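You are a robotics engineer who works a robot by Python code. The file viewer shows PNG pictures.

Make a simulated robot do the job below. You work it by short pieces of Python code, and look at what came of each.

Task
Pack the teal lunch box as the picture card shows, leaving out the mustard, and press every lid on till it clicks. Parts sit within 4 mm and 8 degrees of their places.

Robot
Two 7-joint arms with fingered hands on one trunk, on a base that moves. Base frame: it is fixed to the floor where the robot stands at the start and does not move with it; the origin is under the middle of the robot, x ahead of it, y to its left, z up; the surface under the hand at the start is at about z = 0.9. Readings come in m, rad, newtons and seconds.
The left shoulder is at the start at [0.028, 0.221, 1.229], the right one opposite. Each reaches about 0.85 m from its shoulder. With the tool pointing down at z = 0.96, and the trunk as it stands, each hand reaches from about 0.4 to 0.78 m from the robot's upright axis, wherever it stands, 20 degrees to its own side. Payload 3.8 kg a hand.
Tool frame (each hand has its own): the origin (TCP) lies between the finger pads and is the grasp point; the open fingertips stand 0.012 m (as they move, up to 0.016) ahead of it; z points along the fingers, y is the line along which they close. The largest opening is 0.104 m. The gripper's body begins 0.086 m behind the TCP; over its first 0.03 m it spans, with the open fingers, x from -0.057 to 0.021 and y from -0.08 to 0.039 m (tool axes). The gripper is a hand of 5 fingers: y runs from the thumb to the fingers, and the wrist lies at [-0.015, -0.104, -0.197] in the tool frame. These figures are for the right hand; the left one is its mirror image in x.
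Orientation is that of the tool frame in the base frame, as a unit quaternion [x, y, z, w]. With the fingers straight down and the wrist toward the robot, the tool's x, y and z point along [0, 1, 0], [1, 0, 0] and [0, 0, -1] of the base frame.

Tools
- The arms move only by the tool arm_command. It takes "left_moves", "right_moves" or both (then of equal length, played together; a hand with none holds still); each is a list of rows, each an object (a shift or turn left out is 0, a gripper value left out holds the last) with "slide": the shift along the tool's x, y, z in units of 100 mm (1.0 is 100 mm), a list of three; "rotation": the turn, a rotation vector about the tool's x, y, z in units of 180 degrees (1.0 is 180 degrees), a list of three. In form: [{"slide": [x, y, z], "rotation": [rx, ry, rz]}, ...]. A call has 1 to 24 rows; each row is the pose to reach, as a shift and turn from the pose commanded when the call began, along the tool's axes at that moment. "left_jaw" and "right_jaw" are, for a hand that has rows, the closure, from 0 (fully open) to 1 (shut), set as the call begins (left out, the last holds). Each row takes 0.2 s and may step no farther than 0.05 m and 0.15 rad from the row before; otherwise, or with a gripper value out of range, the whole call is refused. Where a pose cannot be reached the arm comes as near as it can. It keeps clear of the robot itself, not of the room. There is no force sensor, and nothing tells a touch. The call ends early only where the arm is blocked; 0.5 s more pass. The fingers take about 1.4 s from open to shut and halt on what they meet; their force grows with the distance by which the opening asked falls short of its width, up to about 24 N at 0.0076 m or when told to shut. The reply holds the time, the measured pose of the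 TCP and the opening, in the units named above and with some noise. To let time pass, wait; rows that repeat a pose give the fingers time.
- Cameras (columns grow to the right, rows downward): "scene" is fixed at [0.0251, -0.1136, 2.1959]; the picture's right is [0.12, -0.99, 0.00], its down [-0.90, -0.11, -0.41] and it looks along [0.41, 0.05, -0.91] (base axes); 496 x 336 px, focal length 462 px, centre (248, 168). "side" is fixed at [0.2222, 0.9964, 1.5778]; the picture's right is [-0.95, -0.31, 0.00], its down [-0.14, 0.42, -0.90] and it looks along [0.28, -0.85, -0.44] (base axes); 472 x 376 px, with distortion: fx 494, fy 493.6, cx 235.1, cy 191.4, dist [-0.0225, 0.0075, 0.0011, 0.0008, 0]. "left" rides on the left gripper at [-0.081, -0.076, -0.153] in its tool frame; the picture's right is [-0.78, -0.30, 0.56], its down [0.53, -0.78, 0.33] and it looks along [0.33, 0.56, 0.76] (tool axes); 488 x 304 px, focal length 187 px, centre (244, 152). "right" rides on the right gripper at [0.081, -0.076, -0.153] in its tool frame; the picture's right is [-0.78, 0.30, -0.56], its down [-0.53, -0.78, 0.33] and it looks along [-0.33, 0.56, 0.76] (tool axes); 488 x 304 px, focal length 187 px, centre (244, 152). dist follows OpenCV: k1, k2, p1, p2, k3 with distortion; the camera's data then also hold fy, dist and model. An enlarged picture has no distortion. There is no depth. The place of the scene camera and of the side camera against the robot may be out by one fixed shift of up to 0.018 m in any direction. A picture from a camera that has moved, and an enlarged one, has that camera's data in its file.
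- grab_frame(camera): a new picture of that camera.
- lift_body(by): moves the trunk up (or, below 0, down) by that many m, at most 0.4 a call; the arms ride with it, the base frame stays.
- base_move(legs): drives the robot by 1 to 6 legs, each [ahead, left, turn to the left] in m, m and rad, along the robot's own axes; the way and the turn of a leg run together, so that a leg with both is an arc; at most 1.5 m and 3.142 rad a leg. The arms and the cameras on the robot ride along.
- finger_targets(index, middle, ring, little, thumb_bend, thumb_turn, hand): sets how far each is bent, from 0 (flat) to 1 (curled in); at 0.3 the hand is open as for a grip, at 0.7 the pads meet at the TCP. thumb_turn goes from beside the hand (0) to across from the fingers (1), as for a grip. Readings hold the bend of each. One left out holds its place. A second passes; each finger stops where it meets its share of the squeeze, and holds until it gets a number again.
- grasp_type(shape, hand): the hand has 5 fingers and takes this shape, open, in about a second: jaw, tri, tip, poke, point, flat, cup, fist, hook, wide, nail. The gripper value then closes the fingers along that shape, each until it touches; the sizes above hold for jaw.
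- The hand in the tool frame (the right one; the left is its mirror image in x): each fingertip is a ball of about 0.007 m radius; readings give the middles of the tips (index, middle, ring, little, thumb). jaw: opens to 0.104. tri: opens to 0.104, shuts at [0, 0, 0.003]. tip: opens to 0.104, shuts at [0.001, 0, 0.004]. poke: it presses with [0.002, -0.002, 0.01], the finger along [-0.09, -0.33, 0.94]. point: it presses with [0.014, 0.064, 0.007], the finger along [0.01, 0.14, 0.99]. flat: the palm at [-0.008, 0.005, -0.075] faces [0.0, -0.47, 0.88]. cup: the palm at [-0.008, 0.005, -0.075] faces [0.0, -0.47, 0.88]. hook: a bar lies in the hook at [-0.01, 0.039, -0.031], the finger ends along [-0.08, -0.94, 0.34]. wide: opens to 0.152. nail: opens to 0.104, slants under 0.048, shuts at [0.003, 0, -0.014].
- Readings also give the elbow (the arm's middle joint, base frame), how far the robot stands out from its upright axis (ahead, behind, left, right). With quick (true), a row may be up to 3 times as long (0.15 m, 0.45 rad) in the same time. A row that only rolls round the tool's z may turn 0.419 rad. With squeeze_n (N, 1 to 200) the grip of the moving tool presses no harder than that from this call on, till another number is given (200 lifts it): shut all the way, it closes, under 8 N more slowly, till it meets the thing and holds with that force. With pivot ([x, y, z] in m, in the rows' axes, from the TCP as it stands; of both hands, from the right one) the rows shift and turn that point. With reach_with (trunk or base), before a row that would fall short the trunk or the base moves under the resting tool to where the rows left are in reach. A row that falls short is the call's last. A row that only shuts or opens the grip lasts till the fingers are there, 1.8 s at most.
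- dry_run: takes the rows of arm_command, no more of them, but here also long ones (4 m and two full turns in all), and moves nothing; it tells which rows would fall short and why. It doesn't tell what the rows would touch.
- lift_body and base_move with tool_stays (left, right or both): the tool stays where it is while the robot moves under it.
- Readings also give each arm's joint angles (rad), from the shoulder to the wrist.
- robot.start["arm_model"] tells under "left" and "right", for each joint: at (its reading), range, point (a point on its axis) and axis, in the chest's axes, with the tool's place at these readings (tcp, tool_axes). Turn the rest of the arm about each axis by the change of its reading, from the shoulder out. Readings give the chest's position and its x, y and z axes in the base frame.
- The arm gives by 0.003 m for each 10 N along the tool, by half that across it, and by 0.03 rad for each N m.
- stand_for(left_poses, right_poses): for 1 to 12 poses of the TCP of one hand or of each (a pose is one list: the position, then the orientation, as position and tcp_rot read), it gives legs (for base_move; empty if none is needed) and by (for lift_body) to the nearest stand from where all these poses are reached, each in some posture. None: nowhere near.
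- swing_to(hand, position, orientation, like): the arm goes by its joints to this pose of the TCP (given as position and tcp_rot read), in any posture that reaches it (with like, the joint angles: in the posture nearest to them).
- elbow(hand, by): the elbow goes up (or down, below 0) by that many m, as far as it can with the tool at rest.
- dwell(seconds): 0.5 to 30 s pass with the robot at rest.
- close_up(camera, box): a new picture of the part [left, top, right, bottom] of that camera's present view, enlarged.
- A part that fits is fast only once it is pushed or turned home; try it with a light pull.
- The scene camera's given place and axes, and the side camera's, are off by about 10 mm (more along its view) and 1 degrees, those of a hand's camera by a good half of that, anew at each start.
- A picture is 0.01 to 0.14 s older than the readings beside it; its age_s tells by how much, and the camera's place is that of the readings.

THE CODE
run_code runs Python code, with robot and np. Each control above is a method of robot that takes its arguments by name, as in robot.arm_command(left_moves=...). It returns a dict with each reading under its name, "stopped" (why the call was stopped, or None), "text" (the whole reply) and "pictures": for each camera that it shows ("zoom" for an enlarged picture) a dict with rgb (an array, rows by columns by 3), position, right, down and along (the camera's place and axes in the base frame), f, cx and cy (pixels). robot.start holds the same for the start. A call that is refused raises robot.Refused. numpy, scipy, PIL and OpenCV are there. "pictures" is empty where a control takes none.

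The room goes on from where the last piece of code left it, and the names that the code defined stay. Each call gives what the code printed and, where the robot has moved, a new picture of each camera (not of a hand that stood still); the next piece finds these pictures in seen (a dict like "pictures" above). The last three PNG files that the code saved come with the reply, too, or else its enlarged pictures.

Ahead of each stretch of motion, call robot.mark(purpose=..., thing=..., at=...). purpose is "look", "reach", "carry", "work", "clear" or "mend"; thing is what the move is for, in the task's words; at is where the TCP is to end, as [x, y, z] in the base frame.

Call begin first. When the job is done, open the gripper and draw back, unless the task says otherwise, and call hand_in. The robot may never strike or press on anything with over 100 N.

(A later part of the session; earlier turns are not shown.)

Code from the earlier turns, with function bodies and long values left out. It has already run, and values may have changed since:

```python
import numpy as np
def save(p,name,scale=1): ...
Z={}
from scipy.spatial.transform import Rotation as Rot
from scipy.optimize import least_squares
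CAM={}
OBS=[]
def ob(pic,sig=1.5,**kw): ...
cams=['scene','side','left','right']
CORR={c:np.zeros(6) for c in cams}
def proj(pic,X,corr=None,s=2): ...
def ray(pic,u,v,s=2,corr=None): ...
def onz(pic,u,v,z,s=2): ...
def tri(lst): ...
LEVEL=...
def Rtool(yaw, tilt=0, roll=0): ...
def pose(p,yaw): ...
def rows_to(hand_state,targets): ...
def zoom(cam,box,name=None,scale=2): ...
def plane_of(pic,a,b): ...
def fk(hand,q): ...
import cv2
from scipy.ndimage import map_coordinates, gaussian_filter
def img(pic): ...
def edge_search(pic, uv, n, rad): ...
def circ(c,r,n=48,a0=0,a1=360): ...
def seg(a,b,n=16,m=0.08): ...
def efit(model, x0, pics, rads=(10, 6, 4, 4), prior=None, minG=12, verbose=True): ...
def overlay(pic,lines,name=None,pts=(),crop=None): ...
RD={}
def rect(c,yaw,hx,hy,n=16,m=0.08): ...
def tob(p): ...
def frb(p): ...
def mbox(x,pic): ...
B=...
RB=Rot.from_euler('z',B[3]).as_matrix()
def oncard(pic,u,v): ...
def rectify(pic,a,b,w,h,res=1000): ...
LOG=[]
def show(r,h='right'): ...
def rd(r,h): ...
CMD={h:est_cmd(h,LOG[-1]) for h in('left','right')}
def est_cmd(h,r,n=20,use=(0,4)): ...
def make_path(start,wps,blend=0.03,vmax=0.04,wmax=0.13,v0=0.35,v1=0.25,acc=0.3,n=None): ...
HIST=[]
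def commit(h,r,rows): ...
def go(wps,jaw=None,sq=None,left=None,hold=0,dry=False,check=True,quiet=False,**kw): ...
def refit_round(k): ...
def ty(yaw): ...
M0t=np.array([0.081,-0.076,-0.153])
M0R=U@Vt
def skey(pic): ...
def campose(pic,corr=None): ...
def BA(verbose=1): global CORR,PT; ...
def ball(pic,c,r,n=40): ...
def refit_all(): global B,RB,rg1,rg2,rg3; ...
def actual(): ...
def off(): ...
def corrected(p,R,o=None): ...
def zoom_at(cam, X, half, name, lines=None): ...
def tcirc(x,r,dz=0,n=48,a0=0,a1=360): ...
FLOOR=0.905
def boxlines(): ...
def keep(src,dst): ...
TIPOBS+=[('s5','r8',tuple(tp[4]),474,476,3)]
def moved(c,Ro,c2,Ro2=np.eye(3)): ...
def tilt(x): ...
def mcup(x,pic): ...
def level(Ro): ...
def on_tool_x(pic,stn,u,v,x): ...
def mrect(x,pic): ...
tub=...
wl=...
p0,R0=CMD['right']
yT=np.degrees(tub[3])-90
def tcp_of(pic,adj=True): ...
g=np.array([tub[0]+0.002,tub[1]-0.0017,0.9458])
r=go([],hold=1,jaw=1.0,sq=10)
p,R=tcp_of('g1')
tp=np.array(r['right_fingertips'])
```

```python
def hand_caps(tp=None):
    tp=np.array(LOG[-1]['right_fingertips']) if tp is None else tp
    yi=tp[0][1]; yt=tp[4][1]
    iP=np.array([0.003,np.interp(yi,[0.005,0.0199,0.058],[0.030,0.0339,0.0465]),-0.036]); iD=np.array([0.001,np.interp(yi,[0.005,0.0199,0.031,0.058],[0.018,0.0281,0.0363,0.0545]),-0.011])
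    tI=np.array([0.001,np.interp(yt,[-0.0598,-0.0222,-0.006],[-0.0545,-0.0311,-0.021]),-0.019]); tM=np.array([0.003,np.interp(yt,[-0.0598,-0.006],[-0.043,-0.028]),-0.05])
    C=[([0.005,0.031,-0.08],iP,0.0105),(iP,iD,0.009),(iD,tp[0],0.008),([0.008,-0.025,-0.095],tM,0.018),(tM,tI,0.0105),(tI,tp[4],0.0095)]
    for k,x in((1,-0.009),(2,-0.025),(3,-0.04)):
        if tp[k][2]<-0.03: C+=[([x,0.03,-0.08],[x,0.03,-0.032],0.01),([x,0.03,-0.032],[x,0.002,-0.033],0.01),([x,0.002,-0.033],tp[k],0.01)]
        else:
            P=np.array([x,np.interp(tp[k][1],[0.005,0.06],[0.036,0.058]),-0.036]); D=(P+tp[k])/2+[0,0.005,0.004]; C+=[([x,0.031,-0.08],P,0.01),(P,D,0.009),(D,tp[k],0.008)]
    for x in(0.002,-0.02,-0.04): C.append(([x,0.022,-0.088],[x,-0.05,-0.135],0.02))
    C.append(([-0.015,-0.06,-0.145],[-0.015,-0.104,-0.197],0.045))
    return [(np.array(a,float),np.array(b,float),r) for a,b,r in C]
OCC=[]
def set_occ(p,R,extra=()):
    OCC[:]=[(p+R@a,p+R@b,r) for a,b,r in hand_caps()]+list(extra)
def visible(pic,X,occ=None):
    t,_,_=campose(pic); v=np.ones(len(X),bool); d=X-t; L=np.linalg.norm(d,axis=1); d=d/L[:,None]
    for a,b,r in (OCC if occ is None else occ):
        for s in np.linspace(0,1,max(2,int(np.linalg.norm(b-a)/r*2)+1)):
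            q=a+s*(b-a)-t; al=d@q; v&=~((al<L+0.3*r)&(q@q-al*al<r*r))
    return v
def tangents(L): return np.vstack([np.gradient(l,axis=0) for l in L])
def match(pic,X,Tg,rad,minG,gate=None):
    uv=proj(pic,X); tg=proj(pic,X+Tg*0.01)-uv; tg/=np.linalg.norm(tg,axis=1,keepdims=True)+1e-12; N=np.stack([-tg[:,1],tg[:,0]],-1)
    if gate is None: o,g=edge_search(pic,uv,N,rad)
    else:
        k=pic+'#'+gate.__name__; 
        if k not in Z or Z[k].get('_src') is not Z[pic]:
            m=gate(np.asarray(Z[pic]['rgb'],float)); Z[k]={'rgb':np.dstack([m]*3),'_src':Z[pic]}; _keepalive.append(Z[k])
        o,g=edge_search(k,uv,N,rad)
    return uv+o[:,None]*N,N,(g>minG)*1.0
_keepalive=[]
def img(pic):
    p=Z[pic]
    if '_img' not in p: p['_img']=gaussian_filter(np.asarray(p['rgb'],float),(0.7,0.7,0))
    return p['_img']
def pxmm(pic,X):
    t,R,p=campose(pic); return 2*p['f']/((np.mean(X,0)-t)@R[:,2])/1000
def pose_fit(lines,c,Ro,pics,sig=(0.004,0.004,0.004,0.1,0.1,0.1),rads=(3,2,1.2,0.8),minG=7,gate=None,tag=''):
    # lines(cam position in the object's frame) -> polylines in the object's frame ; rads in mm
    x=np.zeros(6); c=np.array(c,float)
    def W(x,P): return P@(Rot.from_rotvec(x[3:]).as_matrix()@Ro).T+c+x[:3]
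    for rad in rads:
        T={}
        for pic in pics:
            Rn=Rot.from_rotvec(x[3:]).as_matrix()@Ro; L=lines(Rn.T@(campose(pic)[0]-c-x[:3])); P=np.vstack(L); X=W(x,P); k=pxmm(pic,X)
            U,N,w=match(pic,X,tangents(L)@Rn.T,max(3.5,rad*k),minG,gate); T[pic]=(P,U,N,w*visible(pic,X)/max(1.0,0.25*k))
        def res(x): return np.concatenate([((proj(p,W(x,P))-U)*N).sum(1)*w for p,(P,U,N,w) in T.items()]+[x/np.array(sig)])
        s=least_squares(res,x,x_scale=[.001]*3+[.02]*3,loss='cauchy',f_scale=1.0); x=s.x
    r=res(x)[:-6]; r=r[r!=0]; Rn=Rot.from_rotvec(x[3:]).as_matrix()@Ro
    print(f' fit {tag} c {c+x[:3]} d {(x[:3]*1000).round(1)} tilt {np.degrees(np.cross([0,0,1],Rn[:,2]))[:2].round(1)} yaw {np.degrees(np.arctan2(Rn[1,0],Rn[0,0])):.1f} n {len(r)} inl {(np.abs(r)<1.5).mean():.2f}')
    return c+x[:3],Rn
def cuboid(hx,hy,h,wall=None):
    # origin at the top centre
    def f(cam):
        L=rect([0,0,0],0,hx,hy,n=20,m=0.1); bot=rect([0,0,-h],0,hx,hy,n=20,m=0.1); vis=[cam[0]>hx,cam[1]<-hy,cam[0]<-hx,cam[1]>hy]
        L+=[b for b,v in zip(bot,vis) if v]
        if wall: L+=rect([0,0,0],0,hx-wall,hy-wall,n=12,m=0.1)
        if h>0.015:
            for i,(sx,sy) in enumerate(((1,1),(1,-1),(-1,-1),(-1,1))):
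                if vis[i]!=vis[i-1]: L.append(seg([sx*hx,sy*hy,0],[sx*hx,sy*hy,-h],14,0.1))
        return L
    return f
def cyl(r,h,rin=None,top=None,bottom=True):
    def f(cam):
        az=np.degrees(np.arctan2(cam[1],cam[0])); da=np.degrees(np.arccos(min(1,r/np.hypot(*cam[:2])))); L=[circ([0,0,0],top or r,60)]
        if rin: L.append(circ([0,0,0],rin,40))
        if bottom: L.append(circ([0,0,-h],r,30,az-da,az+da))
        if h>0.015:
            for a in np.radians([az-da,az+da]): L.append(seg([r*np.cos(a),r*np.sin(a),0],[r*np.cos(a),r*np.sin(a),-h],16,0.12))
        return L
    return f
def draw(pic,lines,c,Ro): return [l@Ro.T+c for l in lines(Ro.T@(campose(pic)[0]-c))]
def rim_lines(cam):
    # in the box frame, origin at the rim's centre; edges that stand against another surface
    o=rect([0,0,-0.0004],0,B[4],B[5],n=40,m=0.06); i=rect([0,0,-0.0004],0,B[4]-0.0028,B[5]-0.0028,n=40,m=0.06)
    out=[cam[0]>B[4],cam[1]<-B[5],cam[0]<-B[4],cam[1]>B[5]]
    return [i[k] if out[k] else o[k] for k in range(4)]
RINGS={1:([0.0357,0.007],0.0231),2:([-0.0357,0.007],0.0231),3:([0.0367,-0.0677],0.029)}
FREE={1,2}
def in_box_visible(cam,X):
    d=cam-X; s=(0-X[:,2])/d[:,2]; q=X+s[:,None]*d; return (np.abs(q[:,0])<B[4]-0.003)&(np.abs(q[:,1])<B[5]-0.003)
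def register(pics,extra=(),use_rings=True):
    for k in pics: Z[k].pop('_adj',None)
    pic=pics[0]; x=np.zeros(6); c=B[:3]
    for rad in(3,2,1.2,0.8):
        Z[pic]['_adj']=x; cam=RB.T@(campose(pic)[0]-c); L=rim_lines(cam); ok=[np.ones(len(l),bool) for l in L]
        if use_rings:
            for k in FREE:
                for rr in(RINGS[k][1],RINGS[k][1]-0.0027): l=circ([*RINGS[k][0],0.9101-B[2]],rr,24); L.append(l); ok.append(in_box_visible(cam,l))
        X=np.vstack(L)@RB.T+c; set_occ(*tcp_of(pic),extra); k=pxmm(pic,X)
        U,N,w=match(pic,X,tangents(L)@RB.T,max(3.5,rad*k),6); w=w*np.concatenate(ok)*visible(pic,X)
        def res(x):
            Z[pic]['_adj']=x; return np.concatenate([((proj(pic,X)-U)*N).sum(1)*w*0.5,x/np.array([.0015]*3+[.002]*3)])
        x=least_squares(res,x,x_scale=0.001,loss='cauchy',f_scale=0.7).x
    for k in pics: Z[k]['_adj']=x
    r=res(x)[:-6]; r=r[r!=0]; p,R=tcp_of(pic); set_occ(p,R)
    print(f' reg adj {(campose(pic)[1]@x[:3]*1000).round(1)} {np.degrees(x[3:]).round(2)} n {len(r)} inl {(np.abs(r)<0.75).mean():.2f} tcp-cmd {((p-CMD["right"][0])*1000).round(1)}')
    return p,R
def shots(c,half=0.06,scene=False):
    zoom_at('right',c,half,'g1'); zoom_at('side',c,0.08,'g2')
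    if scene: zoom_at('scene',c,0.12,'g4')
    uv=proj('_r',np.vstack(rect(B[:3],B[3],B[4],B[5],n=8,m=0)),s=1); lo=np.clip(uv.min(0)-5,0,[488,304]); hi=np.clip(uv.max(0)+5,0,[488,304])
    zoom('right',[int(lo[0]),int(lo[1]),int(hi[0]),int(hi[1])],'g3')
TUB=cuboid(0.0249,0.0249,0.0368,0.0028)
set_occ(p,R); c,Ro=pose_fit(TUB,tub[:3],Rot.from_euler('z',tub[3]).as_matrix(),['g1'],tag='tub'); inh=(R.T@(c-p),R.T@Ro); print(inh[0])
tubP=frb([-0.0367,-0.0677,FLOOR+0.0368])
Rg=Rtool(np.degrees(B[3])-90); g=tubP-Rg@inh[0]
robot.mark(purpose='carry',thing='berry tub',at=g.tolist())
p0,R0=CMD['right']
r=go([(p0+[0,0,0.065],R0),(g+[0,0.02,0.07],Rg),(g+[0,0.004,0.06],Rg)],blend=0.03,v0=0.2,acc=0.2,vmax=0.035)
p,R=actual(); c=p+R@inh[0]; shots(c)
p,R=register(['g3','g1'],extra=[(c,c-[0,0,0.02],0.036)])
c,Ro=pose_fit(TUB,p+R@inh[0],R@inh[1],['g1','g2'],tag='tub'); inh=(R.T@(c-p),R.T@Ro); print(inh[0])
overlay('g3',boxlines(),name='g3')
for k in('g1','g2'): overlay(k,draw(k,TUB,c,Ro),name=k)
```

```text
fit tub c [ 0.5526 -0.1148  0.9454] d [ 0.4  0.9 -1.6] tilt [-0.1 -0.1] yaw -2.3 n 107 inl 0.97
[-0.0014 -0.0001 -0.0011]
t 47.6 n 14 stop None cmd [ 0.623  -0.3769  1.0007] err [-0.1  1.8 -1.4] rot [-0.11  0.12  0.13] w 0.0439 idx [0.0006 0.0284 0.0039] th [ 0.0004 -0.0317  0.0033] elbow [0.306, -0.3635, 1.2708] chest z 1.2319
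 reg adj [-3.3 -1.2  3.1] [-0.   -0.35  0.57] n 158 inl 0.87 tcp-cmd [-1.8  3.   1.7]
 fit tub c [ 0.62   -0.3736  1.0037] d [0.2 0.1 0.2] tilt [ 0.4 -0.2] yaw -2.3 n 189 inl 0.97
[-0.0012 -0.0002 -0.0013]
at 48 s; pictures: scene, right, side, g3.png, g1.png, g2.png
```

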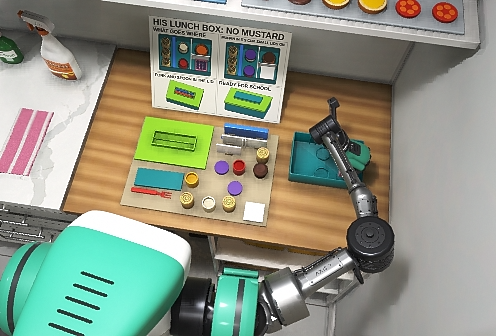

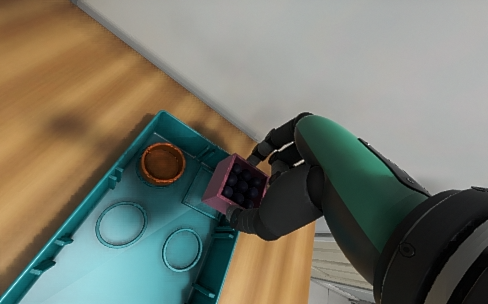

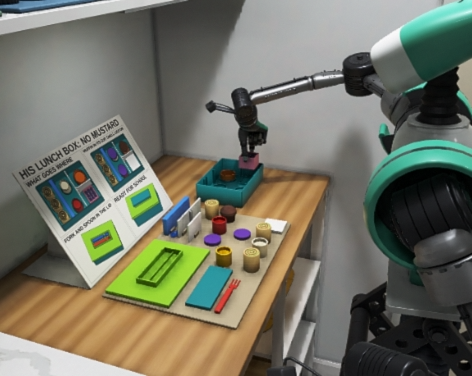

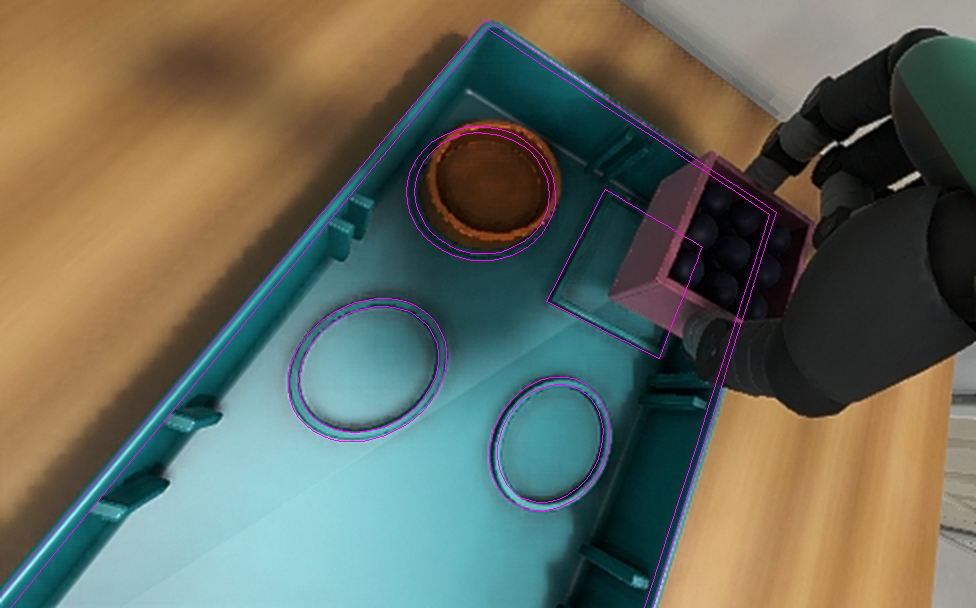

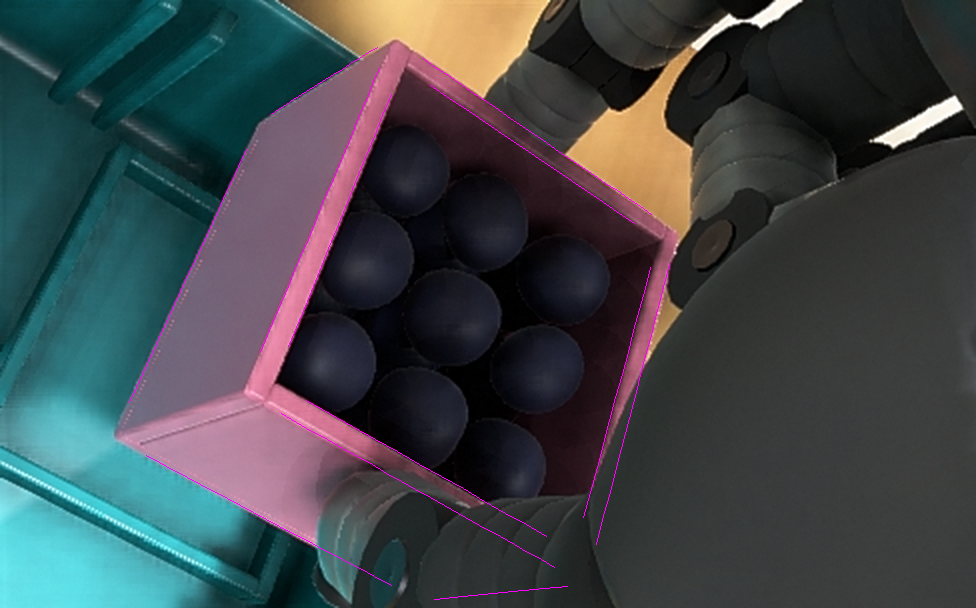

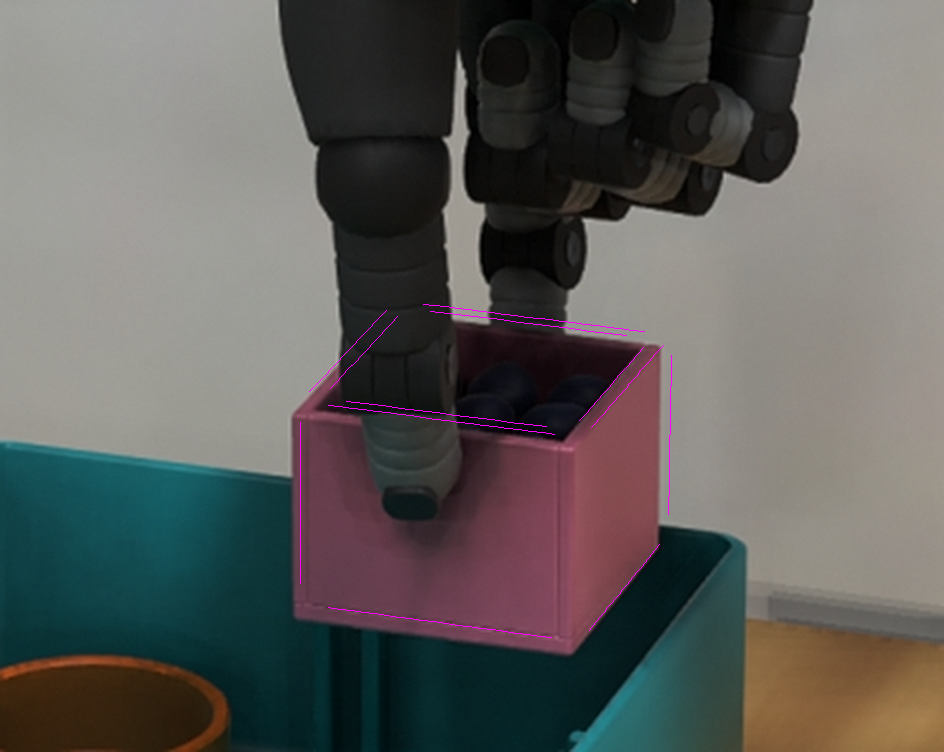

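```python
for k in('g1','g3'): Z[k].pop('_adj',None)
zoom('side',[185,145,275,215],'g5'); zoom('scene',[285,125,375,186],'g6')
for a,b in(('s4','g5'),('a3','g6')):
    A=cv2.cvtColor(np.asarray(Z[a]['rgb']).astype('uint8'),cv2.COLOR_RGB2GRAY).astype('f4'); Bq=cv2.cvtColor(np.asarray(Z[b]['rgb']).astype('uint8'),cv2.COLOR_RGB2GRAY).astype('f4')
    for (u,v) in ([(60,208),(298,244),(100,185)] if a=='s4' else [(56,40),(145,60),(30,266),(434,90)]):
        t=A[v-14:v+14,u-14:u+14]; w=Bq[v-24:v+24,u-24:u+24]; m=cv2.matchTemplate(cv2.resize(w,None,fx=4,fy=4,interpolation=cv2.INTER_CUBIC),cv2.resize(t,None,fx=4,fy=4,interpolation=cv2.INTER_CUBIC),cv2.TM_CCOEFF_NORMED); j=np.unravel_index(m.argmax(),m.shape); print(a,(u,v),(j[1]-40)/4,(j[0]-40)/4,m.max().round(2))
p,R=tcp_of('g1'); print(p-CMD['right'][0]); set_occ(p,R)
c,Ro=pose_fit(TUB,p+R@inh[0],R@inh[1],['g1'],tag='hand'); c2,Ro2=pose_fit(TUB,c,Ro,['g2'],tag='side',sig=(.003,.0005,.003,.02,.02,.02))
def ribs_lines():
    L=[]
    for y in(0.0543,0.0355,-0.0204,-0.0292):
        for s in(1,-1): L+=rect(frb([s*0.0665,y,0.9526]),B[3],0.0033,0.0015,n=2,m=0)
    for x_ in(0.0044,-0.0044): L+=rect(frb([x_,-0.1015,0.9526]),B[3],0.0015,0.0033,n=2,m=0)
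    return L
overlay('g3',boxlines()+ribs_lines(),name='g3'); overlay('g1',boxlines()+ribs_lines(),name='g1'); overlay('g5',boxlines()+ribs_lines()+draw('g5',TUB,c,Ro),name='g5')
```

```text
s4 (60, 208) 0.25 0.0 1.0
s4 (298, 244) 0.25 0.25 0.99
s4 (100, 185) 0.25 0.25 0.97
a3 (56, 40) 0.0 0.0 1.0
a3 (145, 60) -1.0 0.25 0.53
a3 (30, 266) -0.25 0.0 0.99
a3 (434, 90) 0.0 0.0 0.95
[ 0.0003  0.0038 -0.0005]
 fit hand c [ 0.6225 -0.3725  1.0022] d [0.3 0.3 0.7] tilt [0.5 0.1] yaw -2.3 n 116 inl 1.00
 fit side c [ 0.6215 -0.3723  1.0018] d [-1.   0.2 -0.4] tilt [0.2 0.3] yaw -1.7 n 140 inl 0.99
at 48 s; pictures: g3.png, g1.png, g5.png
```

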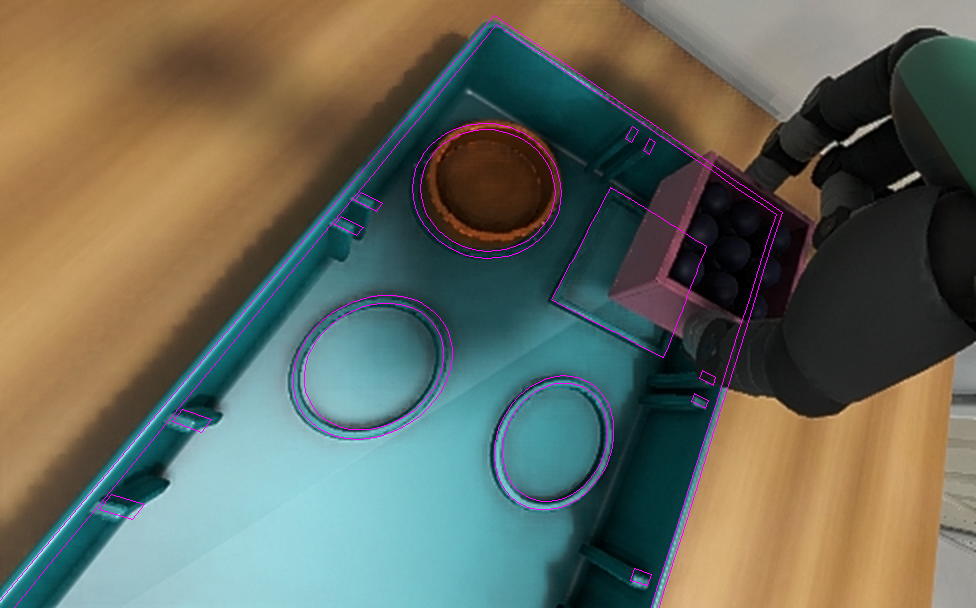

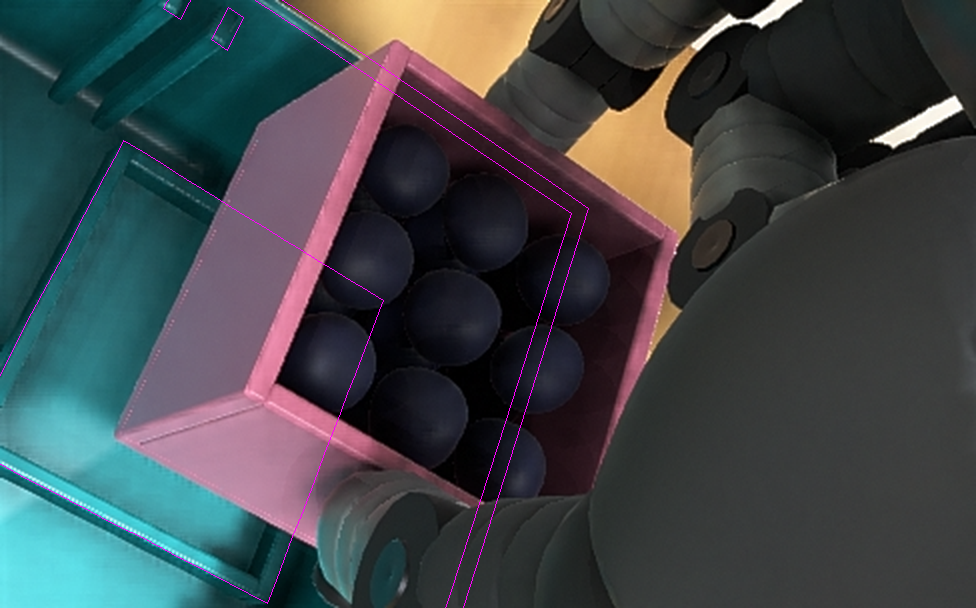

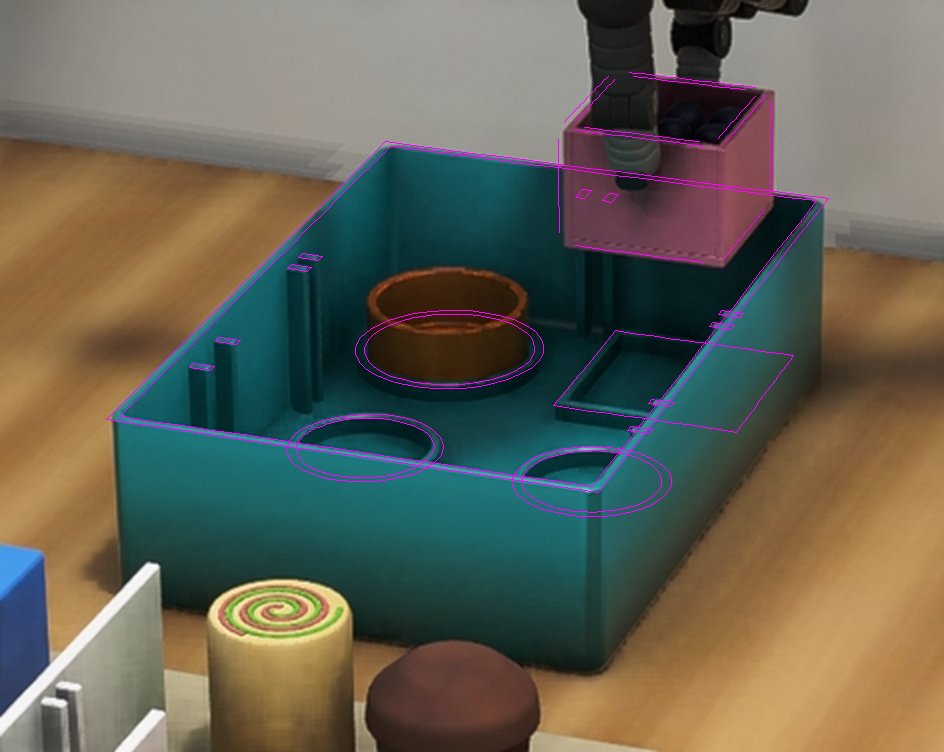

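```python
A=[]
for r in [robot.start]+LOG:
    pc=r['pictures'].get('right')
    if pc is None: print('no pic',r['time'],list(r['pictures'])); continue
    p,R=rd(r,'right'); Rc=np.array([pc['right'],pc['down'],pc['along']]).T
    a=np.r_[(R.T@(pc['position']-p)-M0t)*1000,np.degrees(Rot.from_matrix(R.T@Rc@M0R.T).as_rotvec())]; A.append(a); print(r['time'],a.round(2),((tcp_of(pc)[0]-p)*1000).round(1))
print(np.mean(A,0),np.std(A,0))
for (cp,cR),r in HIST:
    p,R,_,_=fk('right',r['right_joint angles']); CR_=np.array(r['chest axes']).T; p=np.array(r['chest position'])+CR_@p
    print(r['time'],'fk-cmd',((p-cp)*1000).round(1),'read-cmd',((rd(r,'right')[0]-cp)*1000).round(1),r['chest position'],r['robot x, y, heading'])
```

```text
0.0 [ 1.5  -1.68  0.99 -0.13  0.11  0.13] [-1.5  1.6 -1. ]
no pic 2.1 []
no pic 3.0 []
no pic 26.0 []
no pic 27.4 []
no pic 29.1 []
no pic 32.9 []
no pic 34.1 []
no pic 35.3 []
no pic 37.1 []
no pic 38.8 []
no pic 41.2 []
no pic 42.2 []
no pic 43.6 []
no pic 47.6 []
[ 1.5048 -1.6816  0.9932 -0.1335  0.1058  0.1265] [0. 0. 0. 0. 0. 0.]
26.0 fk-cmd [-1.4  0.1 -1.1] read-cmd [-0.5  0.5 -0.8] [0.1058, 0.101, 1.231] [0.1175, 0.1016, -0.005]
27.4 fk-cmd [-0.6  0.9  1. ] read-cmd [0.2 0.9 0.4] [0.1067, 0.1011, 1.2336] [0.1175, 0.1016, -0.005]
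29.1 fk-cmd [0.4 0.6 1.2] read-cmd [0.1 0.9 0.3] [0.1064, 0.101, 1.2336] [0.1175, 0.1016, -0.005]
32.9 fk-cmd [-1.3  0.5 -1.3] read-cmd [-1.3 -0.2 -1.5] [0.107, 0.101, 1.2318] [0.1175, 0.1016, -0.005]
34.1 fk-cmd [-0.8  1.1  0.1] read-cmd [-0.5  0.6 -0.4] [0.1067, 0.1014, 1.2309] [0.1175, 0.1016, -0.005]
35.3 fk-cmd [-0.1  0.6  1.1] read-cmd [ 0.5 -0.7 -0.2] [0.1067, 0.1015, 1.2309] [0.1175, 0.1016, -0.005]
37.1 fk-cmd [-0.2  1.3  0.9] read-cmd [ 0.1 -0.9 -0.6] [0.1067, 0.1014, 1.2309] [0.1175, 0.1016, -0.005]
38.8 fk-cmd [-0.6 -0.8  0.9] read-cmd [ 0.4  0.2 -0.3] [0.1063, 0.0998, 1.2312] [0.1175, 0.1016, -0.005]
41.2 fk-cmd [-1.  -0.3  0.9] read-cmd [-1.2 -0.7  0.1] [0.107, 0.1007, 1.2343] [0.1175, 0.1016, -0.005]
42.2 fk-cmd [ 0.5 -0.2  0.9] read-cmd [-0.1 -0.2 -1.8] [0.107, 0.1008, 1.2342] [0.1175, 0.1016, -0.005]
43.6 fk-cmd [ 0.6 -0.2  1. ] read-cmd [-0.  -0.4 -1.6] [0.107, 0.1008, 1.2343] [0.1175, 0.1016, -0.005]
47.6 fk-cmd [ 0.6  0.3 -0.6] read-cmd [-0.1  1.8 -1.4] [0.1072, 0.0997, 1.2319] [0.1175, 0.1016, -0.005]
at 48 s; pictures: none, as the robot has not moved
```

```python
DEL=np.array([0.0002,-0.002,0.0])
def rebase(p,cmdp,readp=None):
    p.setdefault('_given',np.array(p['position'])); p['position']=p['_given']; p.pop('_adj',None); p.pop('_R',None)
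    g,R=tcp_of(p,adj=False); g=g-R@DEL; c=np.array(cmdp)+[0,0,-0.0003]
    t=0.6*c+0.22*g+0.18*(np.array(readp) if readp is not None else c); p['position']=t+R@M0t
for ks,c_,r_ in((('r1','r2','w3','w4'),[0.4376,-0.3035,1.1518],[0.437,-0.3022,1.1515]),(('r3','h3'),[0.5548,-0.2029,1.1518],[0.5549,-0.2028,1.1517]),(('r4','r5','r6'),HIST[0][0][0],HIST[0][1]['right_position']),(('r7','r8'),HIST[3][0][0],HIST[3][1]['right_position']),(('g1','g3'),CMD['right'][0],LOG[-1]['right_position'])):
    for k in ks: rebase(Z[k],c_,r_)
def zoom(cam,box,name=None,scale=2):
    r=robot.close_up(camera=cam,box=box); p=r['pictures']['zoom']; p['cam']=cam
    if cam=='right': rebase(p,CMD['right'][0],LOG[-1]['right_position'])
    if name: Z[name]=p; CAM[name]=cam
    return p
def view(*names):
    for n in names: save(Z[n],n+'.png',2)
def actual():
    p=robot.grab_frame(camera='right')['pictures']['right']; rebase(p,CMD['right'][0],LOG[-1]['right_position']); return tcp_of(p)
keep('g3','r9'); keep('g1','r10'); keep('g2','s6')
ob('r9',2,rib1=(108,510),rib2=(180,422),rib3=(341,229),rib4=(358,206),sqFL=(549,301),xFR=(489,23),ring1=(368,366))
ob('r10',3,rib5=(170,6),rib6=(221,31),sqFR=(122,144),k1=(246,395),k2=(678,233),k3=(115,438))
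ob('s6',k1=(292,414),k2=(660,345),k3=(294,617))
tp=np.array(LOG[-1]['right_fingertips'])
TIPOBS+=[('s6','r10',tuple(tp[4]),412,480,3)]
import inspect
_BAsrc=None
def BA():
    global CORR,PT
    names=sorted({o[0] for o in OBS}); X0=[PT[n] if n in PT else tri([(o[1],o[2],o[3]) for o in OBS if o[0]==n]) for n in names]
    idx={n:i for i,n in enumerate(names)}; bypic={}
    for o in OBS: bypic.setdefault(o[1],[]).append(o)
    for p in bypic: campose(p)
    keys=cams+sorted({Z[p]['_k'] for p in bypic if CAM[p] in('left','right')}); K=6*len(keys)
    def res(x,split=False):
        corr={c:x[6*i:6*i+6] for i,c in enumerate(keys)}; X=x[K:].reshape(-1,3); r=[];tr=[]
        for pic,l in bypic.items():
            r.append(((proj(pic,X[[idx[o[0]] for o in l]],corr)-np.array([[o[2],o[3]] for o in l]))/np.array([[o[4]] for o in l])).ravel())
        for pic,stn,tp,u,v,sg in TIPOBS:
            p,R=tcp_of({**Z[stn],'_adj':corr[Z[stn]['_k']]}); tr.append((proj(pic,p+R@np.array(tp),corr)-[u,v])/sg)
        if split: return r,tr
        r+=tr
        for c in keys:
            st,sr=(0.012,0.012) if c in('scene','side') else (0.0035,0.006) if c in cams else (0.0005,0.0015) if c[0]=='right' else (0.001,0.0015)
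            r.append(corr[c][:3]/st); r.append(corr[c][3:]/sr)
        for g in LEVEL:
            z=X[[idx[n] for n in g if n in idx],2]; r.append((z-z.mean())/0.0003)
        return np.concatenate(r)
    s=least_squares(res,np.concatenate([np.concatenate([CORR.get(c,np.zeros(6)) for c in keys]),np.ravel(X0)]),x_scale=0.01,loss='soft_l1',f_scale=2)
    CORR={c:s.x[6*i:6*i+6] for i,c in enumerate(keys)}; old=PT; PT={n:s.x[K+3*i:K+3+3*i] for n,i in idx.items()}
    for c in keys: print(c if c in cams else c[0]+str(np.array(c[1:])),(CORR[c][:3]*1000).round(1),np.degrees(CORR[c][3:]).round(2))
    rr,tr=res(s.x,True)
    print({pic:(np.sqrt((r**2).mean()).round(1).item(),[o[0] for o,q in zip(l,r.reshape(-1,2)) if np.abs(q).max()>2.5]) for (pic,l),r in zip(bypic.items(),rr) if np.sqrt((r**2).mean())>0.85})
    print('tips',[t.round(1).tolist() for t in tr])
    for n in ('cupT','rollB','gFL','ldR','xNL','xFR','ring3'): print(n,PT[n],((PT[n]-old.get(n,PT[n]))*1000).round(1))
BA(); refit_all()
overlay('g3',boxlines()+ribs_lines(),name='g3')
```

```text
scene [ 9.8 -2.9 -8.2] [ 0.26  1.04 -0.02]
side [-4.9  2.6 -1.7] [0.14 0.11 0.69]
left [-2.1  1.  -2.1] [ 0.05 -0.1  -0.08]
right [-1.3  1.6 -4.2] [-0.22  0.03 -0.64]
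left[0.45 0.01 1.32] [ 0.1 -0.3 -0.4] [0.03 0.02 0.01]
left[0.56 0.1  1.32] [-0.2  0.4  0.2] [-0.02 -0.03 -0.01]
right[ 0.36 -0.22  1.3 ] [-0.1  0.4 -0. ] [-0.02  0.01 -0.02]
right[ 0.48 -0.12  1.3 ] [ 0.3 -0.1 -0.2] [-0.02 -0.01 -0.05]
right[0.54 0.14 1.13] [-0.1 -0.1  0.2] [-0.01 -0.01  0.03]
right[ 0.71 -0.3   1.15] [-0.7  0.1 -0.4] [-0.02 -0.05  0.06]
right[ 0.75 -0.27  1.14] [0.3 0.3 0.2] [ 0.01  0.06 -0.04]
{'a4': (1.2, ['gNR']), 'a3': (0.9, []), 'l4': (1.0, []), 'r1': (0.9, []), 's4': (1.0, []), 'l5': (0.9, ['cNR']), 'r6': (1.0, []), 'r7': (1.3, ['ring1']), 'r8': (1.5, []), 's5': (0.9, []), 'r9': (1.1, [])}
tips [[-1.6, -0.3], [2.1, 2.1], [0.1, 0.7], [0.5, -1.8], [-0.5, 0.3], [0.8, -1.3], [-1.3, -0.6], [-0.2, 2.0], [0.4, -0.4], [0.6, -2.4]]
cupT [0.549  0.0176 0.9312] [ 1.1 -0.9 -0.1]
rollB [ 0.487  -0.0382  0.9563] [ 1. -1. -0.]
gFL [0.7593 0.2669 0.9192] [ 1.3 -0.4  0. ]
ldR [ 0.6929 -0.1284  0.9602] [ 1.4 -0.9  0. ]
xNL [ 0.5958 -0.2077  0.9587] [ 1.3 -1.2 -0. ]
xFR [ 0.7297 -0.424   0.9585] [ 1.6 -1.1 -0.1]
ring3 [ 0.6969 -0.3847  0.91  ] [ 1.5 -1.2 -0.1]
cup  fit [0.549  0.0178 0.9313 0.0249] med 0.34 inl 0.97
mayo  fit [0.4809 0.0207 0.9452 0.019 ] med 0.32 inl 0.99
ketch  fit [ 0.6102 -0.053   0.9452  0.0189] med 0.4 inl 0.95
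must  fit [0.5518 0.0817 0.9453 0.0189] med 0.57 inl 0.92
lid1  fit [0.6098 0.0005 0.9194 0.0222] med 0.47 inl 0.94
lid2  fit [ 0.5463 -0.0479  0.9191  0.0222] med 0.44 inl 0.94
rollA  fit [ 0.6552 -0.1208  0.9553  0.0182] med 0.52 inl 0.98
rollB  fit [ 0.487  -0.0382  0.9551  0.0182] med 0.47 inl 0.98
rollC  fit [0.4838 0.0847 0.9552 0.0184] med 0.58 inl 0.83
  fit [ 0.6624 -0.3156  0.9588 -0.0376  0.0726  0.1078] med 0.37 inl 0.92
-2.1558151455068795
rib1 [0.0681 0.0544 0.9525]
rib2 [0.0682 0.0355 0.9524]
rib3 [ 0.0678 -0.0205  0.9527]
rib4 [ 0.0678 -0.0294  0.9527]
rib5 [ 0.0045 -0.1018  0.9523]
rib6 [-0.0044 -0.102   0.9527]
ring1 [0.0362 0.0074 0.9097]
ring3 [ 0.0371 -0.0677  0.91  ]
sqFL [-0.0083 -0.0392  0.9098]
sqFR [-0.0083 -0.0968  0.9101]
at 48 s; pictures: g3.png
```

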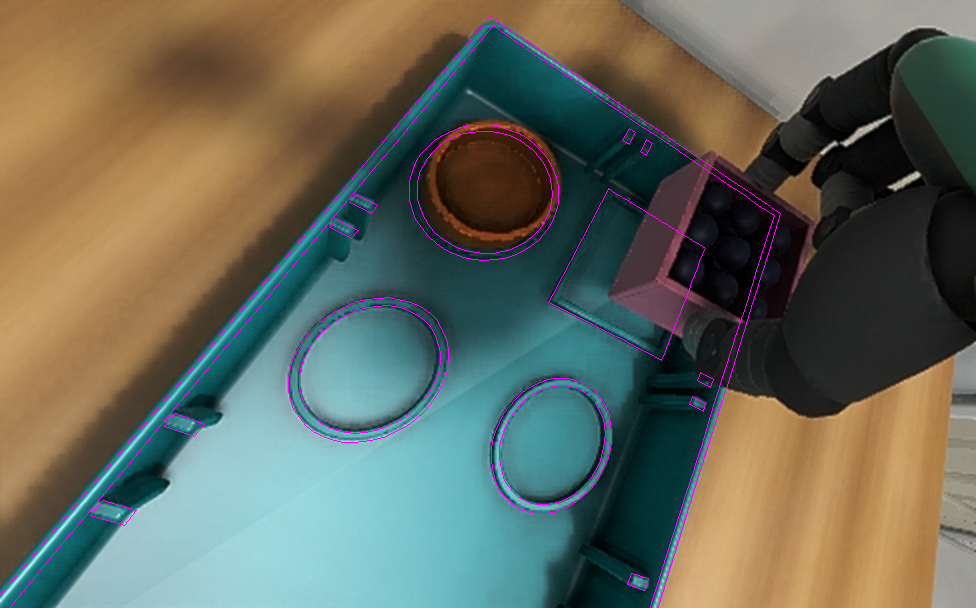

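```python
def skey(pic): return (CAM[pic],)+tuple(np.round(Z[pic]['position'],2))+(LOG[-1]['time'],)
def tcp_of(pic,adj=True):
    p=Z[pic] if isinstance(pic,str) else pic
    Rc=np.array([p['right'],p['down'],p['along']]).T; U,_,Vt=np.linalg.svd(Rc); Rc=U@Vt; t=np.array(p['position'])
    a=p.get('_adj',CORR.get(p.get('_k'),None)) if adj else None
    if a is not None: t=t+Rc@a[:3]; Rc=Rc@Rot.from_rotvec(a[3:]).as_matrix()
    R=Rc@M0R.T; return t-R@M0t,R
p,R=tcp_of('g1'); set_occ(p,R); print((p-CMD['right'][0])*1000)
c,Ro=pose_fit(TUB,p+R@inh[0],R@inh[1],['g1','g2'],tag='tub'); inh=(R.T@(c-p),R.T@Ro); print(inh[0])
Rt=RB@Rot.from_euler('x',-7.5,degrees=True).as_matrix(); print(Rt[:,2])
edge=frb([-0.0369,-0.068+0.0248+0.0002,FLOOR]); cT=edge+Rt@np.array([0,-0.0248,0.0368])
g,Rg=moved(c,Ro,cT+[0,0,0.009],Rt)
robot.mark(purpose='carry',thing='berry tub',at=(g-[0,0,0.009]).tolist())
r=go([(g+[0,0,0.03],Rg),(g,Rg)],vmax=0.018,blend=0.015)
p,R=actual(); c=p+R@inh[0]; shots(c); set_occ(p,R)
c,Ro=pose_fit(TUB,c,R@inh[1],['g1'],tag='tub',sig=(.001,.001,.001,.02,.02,.02)); print((c-cT)*1000)
for k in('g1','g2'): overlay(k,draw(k,TUB,c,Ro)+boxlines()+ribs_lines(),name=k)
```

```text
[ 0.7357  1.3168 -0.8033]
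 fit tub c [ 0.623  -0.3751  1.0014] d [0.4 0.3 0.2] tilt [0.2 0.1] yaw -2.2 n 248 inl 0.97
[-0.0008 -0.0005 -0.0016]
[0.0049 0.1304 0.9914]
t 49.3 n 6 stop None cmd [ 0.6232 -0.3789  0.9532] err [0.1 0.2 1.3] rot [-0.3  -0.18  0.02] w 0.0439 idx [0.0006 0.0284 0.0039] th [ 0.0004 -0.0317  0.0033] elbow [0.3223, -0.3532, 1.254] chest z 1.2346
 fit tub c [ 0.6226 -0.3778  0.9557] d [0.3 0.4 0.8] tilt [-7.3  0.2] yaw -2.2 n 118 inl 0.99
[-0.5812 -0.8395 10.9503]
at 49 s; pictures: scene, right, side, g1.png, g2.png
```

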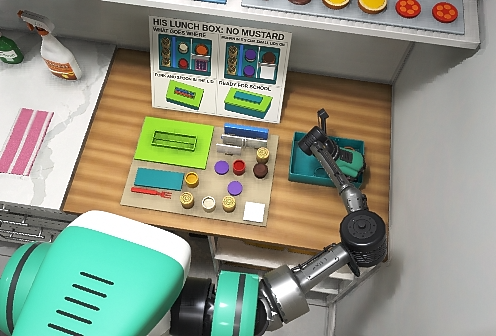

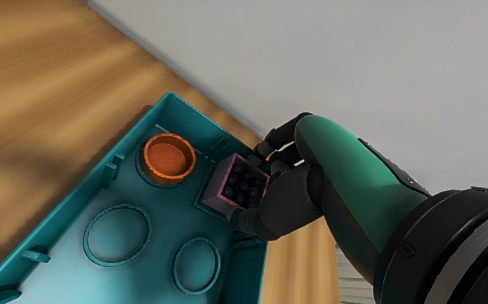

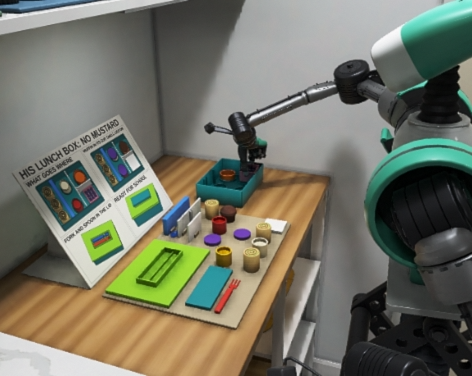

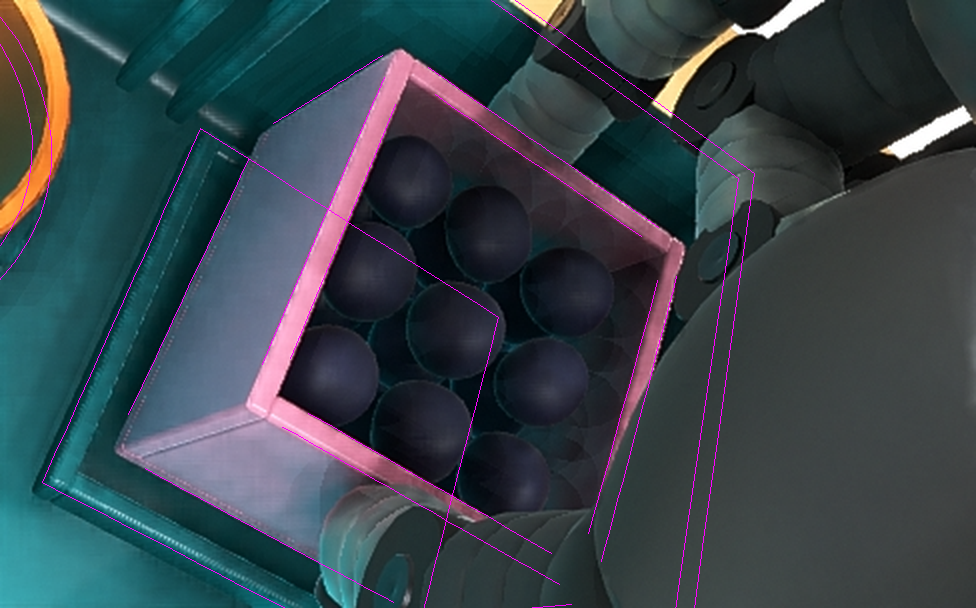

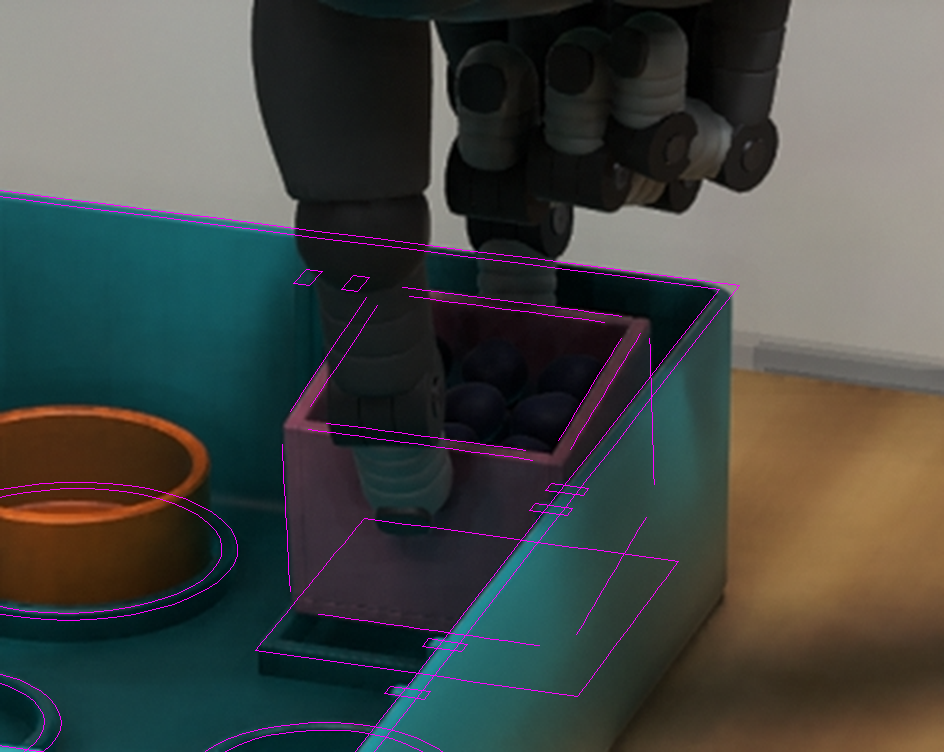

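```python
p0,R0=CMD['right']; g=p0+[0.0008,0.0007,-0.0105]
r=go([(g+[0,0,0.007],R0),(g,R0)],vmax=0.008,blend=0.002); print(r['right_bend'])
robot.mark(purpose='clear',thing='berry tub',at=(g-R0[:,2]*0.04).tolist())
r=robot.finger_targets(thumb_bend=r['right_bend'][4]-0.08,hand='right'); LOG.append(r); print(r['right_bend'],r['right_fingertips'],r['right_shape'])
shots(tubP); view('g1','g2')
```

```text
t 50.5 n 4 stop None cmd [ 0.624  -0.3782  0.9427] err [1.3 1.5 1.4] rot [-0.3  -0.18  0.14] w 0.0439 idx [0.0006 0.0284 0.0039] th [ 0.0004 -0.0317  0.0033] elbow [0.3259, -0.3522, 1.2498] chest z 1.2346
[0.53, 1.0, 1.0, 1.0, 0.52, 1.0]
[0.53, 1.0, 1.0, 1.0, 0.46, 1.0] [[-0.0012, 0.0291, 0.0044], [-0.009, -0.002, -0.059], [-0.0245, -0.005, -0.0662], [-0.0363, -0.0041, -0.0712], [-0.0021, -0.0414, 0.0009]] fingers
at 52 s; pictures: scene, right, side, g1.png, g2.png
```

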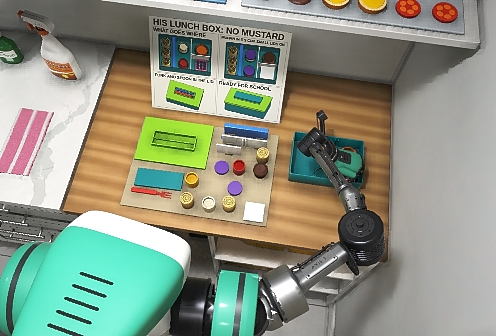

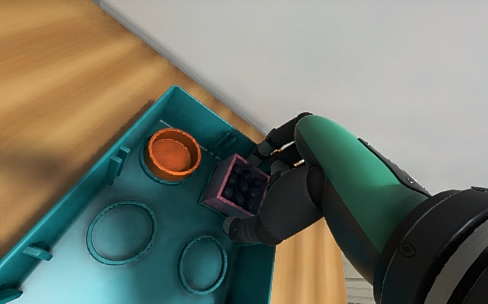

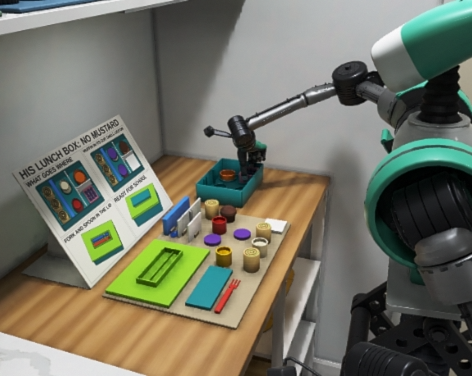

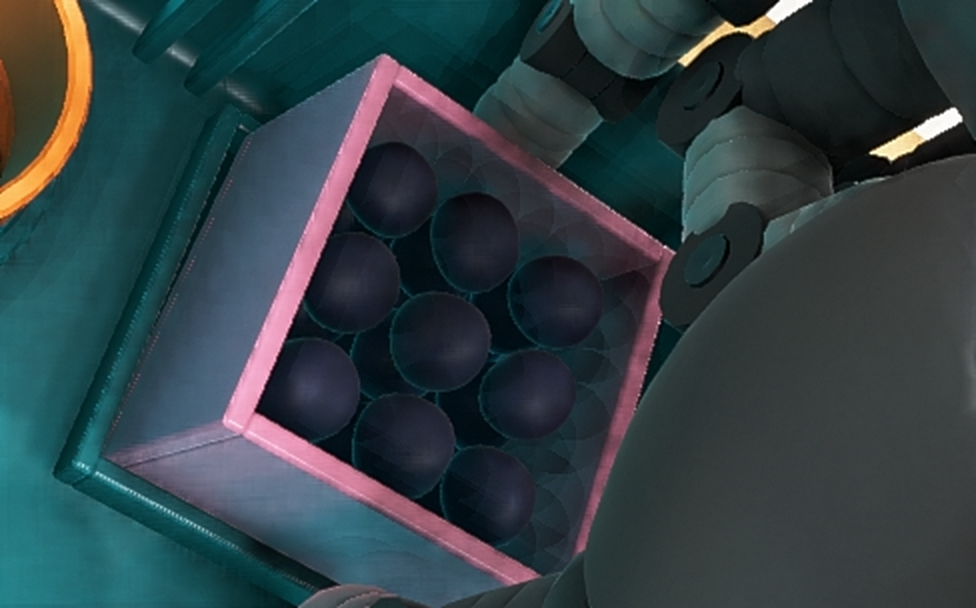

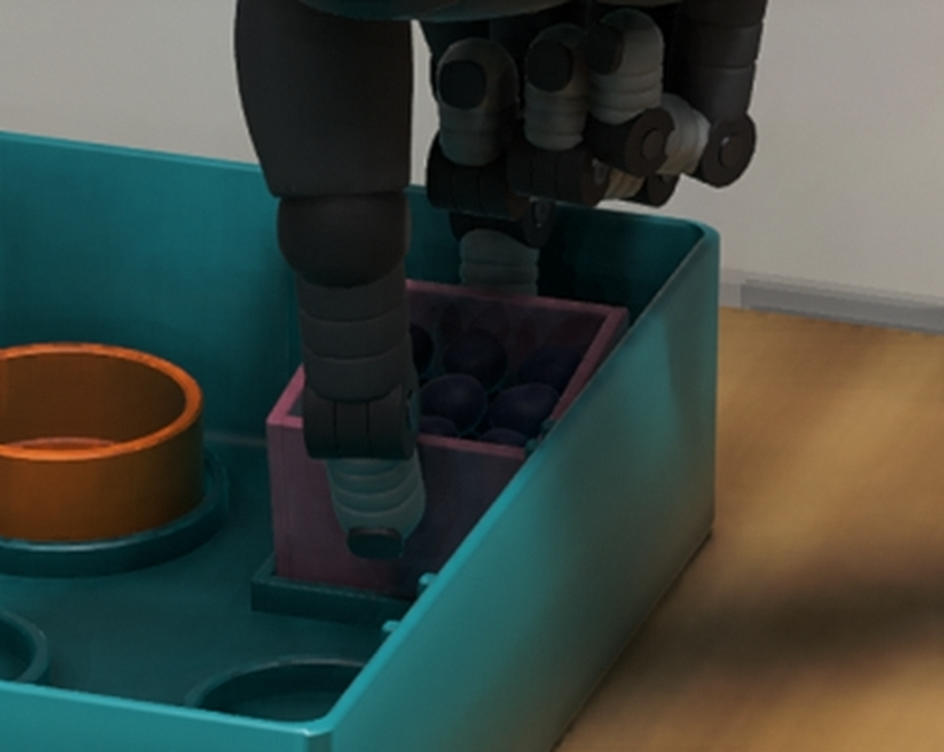

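```python
p0,R0=CMD['right']
r=go([(p0+[0,0.0005,0.014],R0),(p0+[0,0.008,0.05],R0)],vmax=0.02,v0=0.15,acc=0.15,v1=1.0,blend=0.005)
k=RD['ketch']; g=np.array([k[0],k[1],k[2]-0.0025]); Rg=Rtool(-85)
robot.mark(purpose='reach',thing='ketchup pot',at=g.tolist())
r=go([(p0+[0,0.05,0.075],Rtool(-90)),(g+[0,-0.02,0.065],Rg),(g+[0,0,0.03],Rg)],jaw=0.57,v0=0.5)
p,R=actual(); set_occ(p,R); zoom_at('right',k[:3],0.07,'g1'); zoom_at('side',tubP,0.09,'g2'); zoom_at('scene',B[:3],0.14,'g4')
POT=cyl(0.0189,0.035,0.0158)
c,Ro=pose_fit(POT,k[:3],np.eye(3),['g1'],tag='ketch',sig=(.003,.003,.0005,.005,.005,.001))
ct,Rt_=pose_fit(TUB,tubP,RB,['g2','g4'],tag='tub'); print(tob(ct))
tp=np.array(r['right_fingertips'])
overlay('g1',draw('g1',POT,c,Ro)+[ball('g1',p+R@tp[0],0.0065),ball('g1',p+R@tp[4],0.0077)],name='g1'); overlay('g2',draw('g2',TUB,ct,Rt_),name='g2'); view('g4')
```

```text
t 53.7 n 6 stop None cmd [ 0.624  -0.3702  0.9927] err [-0.7  0.4  0.3] rot [-0.3  -0.18  0.02] w 0.0546 idx [0.0004 0.0291 0.0038] th [-0.0021 -0.0414  0.0009] elbow [0.319, -0.3576, 1.2635] chest z 1.2346
t 56.9 n 11 stop None cmd [ 0.6102 -0.053   0.9727] err [0.6 1.  0.5] rot [-0.34 -0.13  0.27] w 0.0439 idx [-0.0008  0.0302  0.0042] th [ 0.     -0.0302  0.0028] elbow [0.4224, -0.2125, 1.2746] chest z 1.2323
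 fit ketch c [ 0.61   -0.0539  0.9453] d [-0.1 -0.9  0.1] tilt [-0.1  0.3] yaw -0.0 n 137 inl 0.96
 fit tub c [ 0.6233 -0.3814  0.9427] d [ 1.6 -0.6  0.9] tilt [-0.2 -0.1] yaw -2.1 n 278 inl 0.95
[-0.0366 -0.0672  0.9427]
at 57 s; pictures: scene, right, side, g1.png, g2.png, g4.png
```

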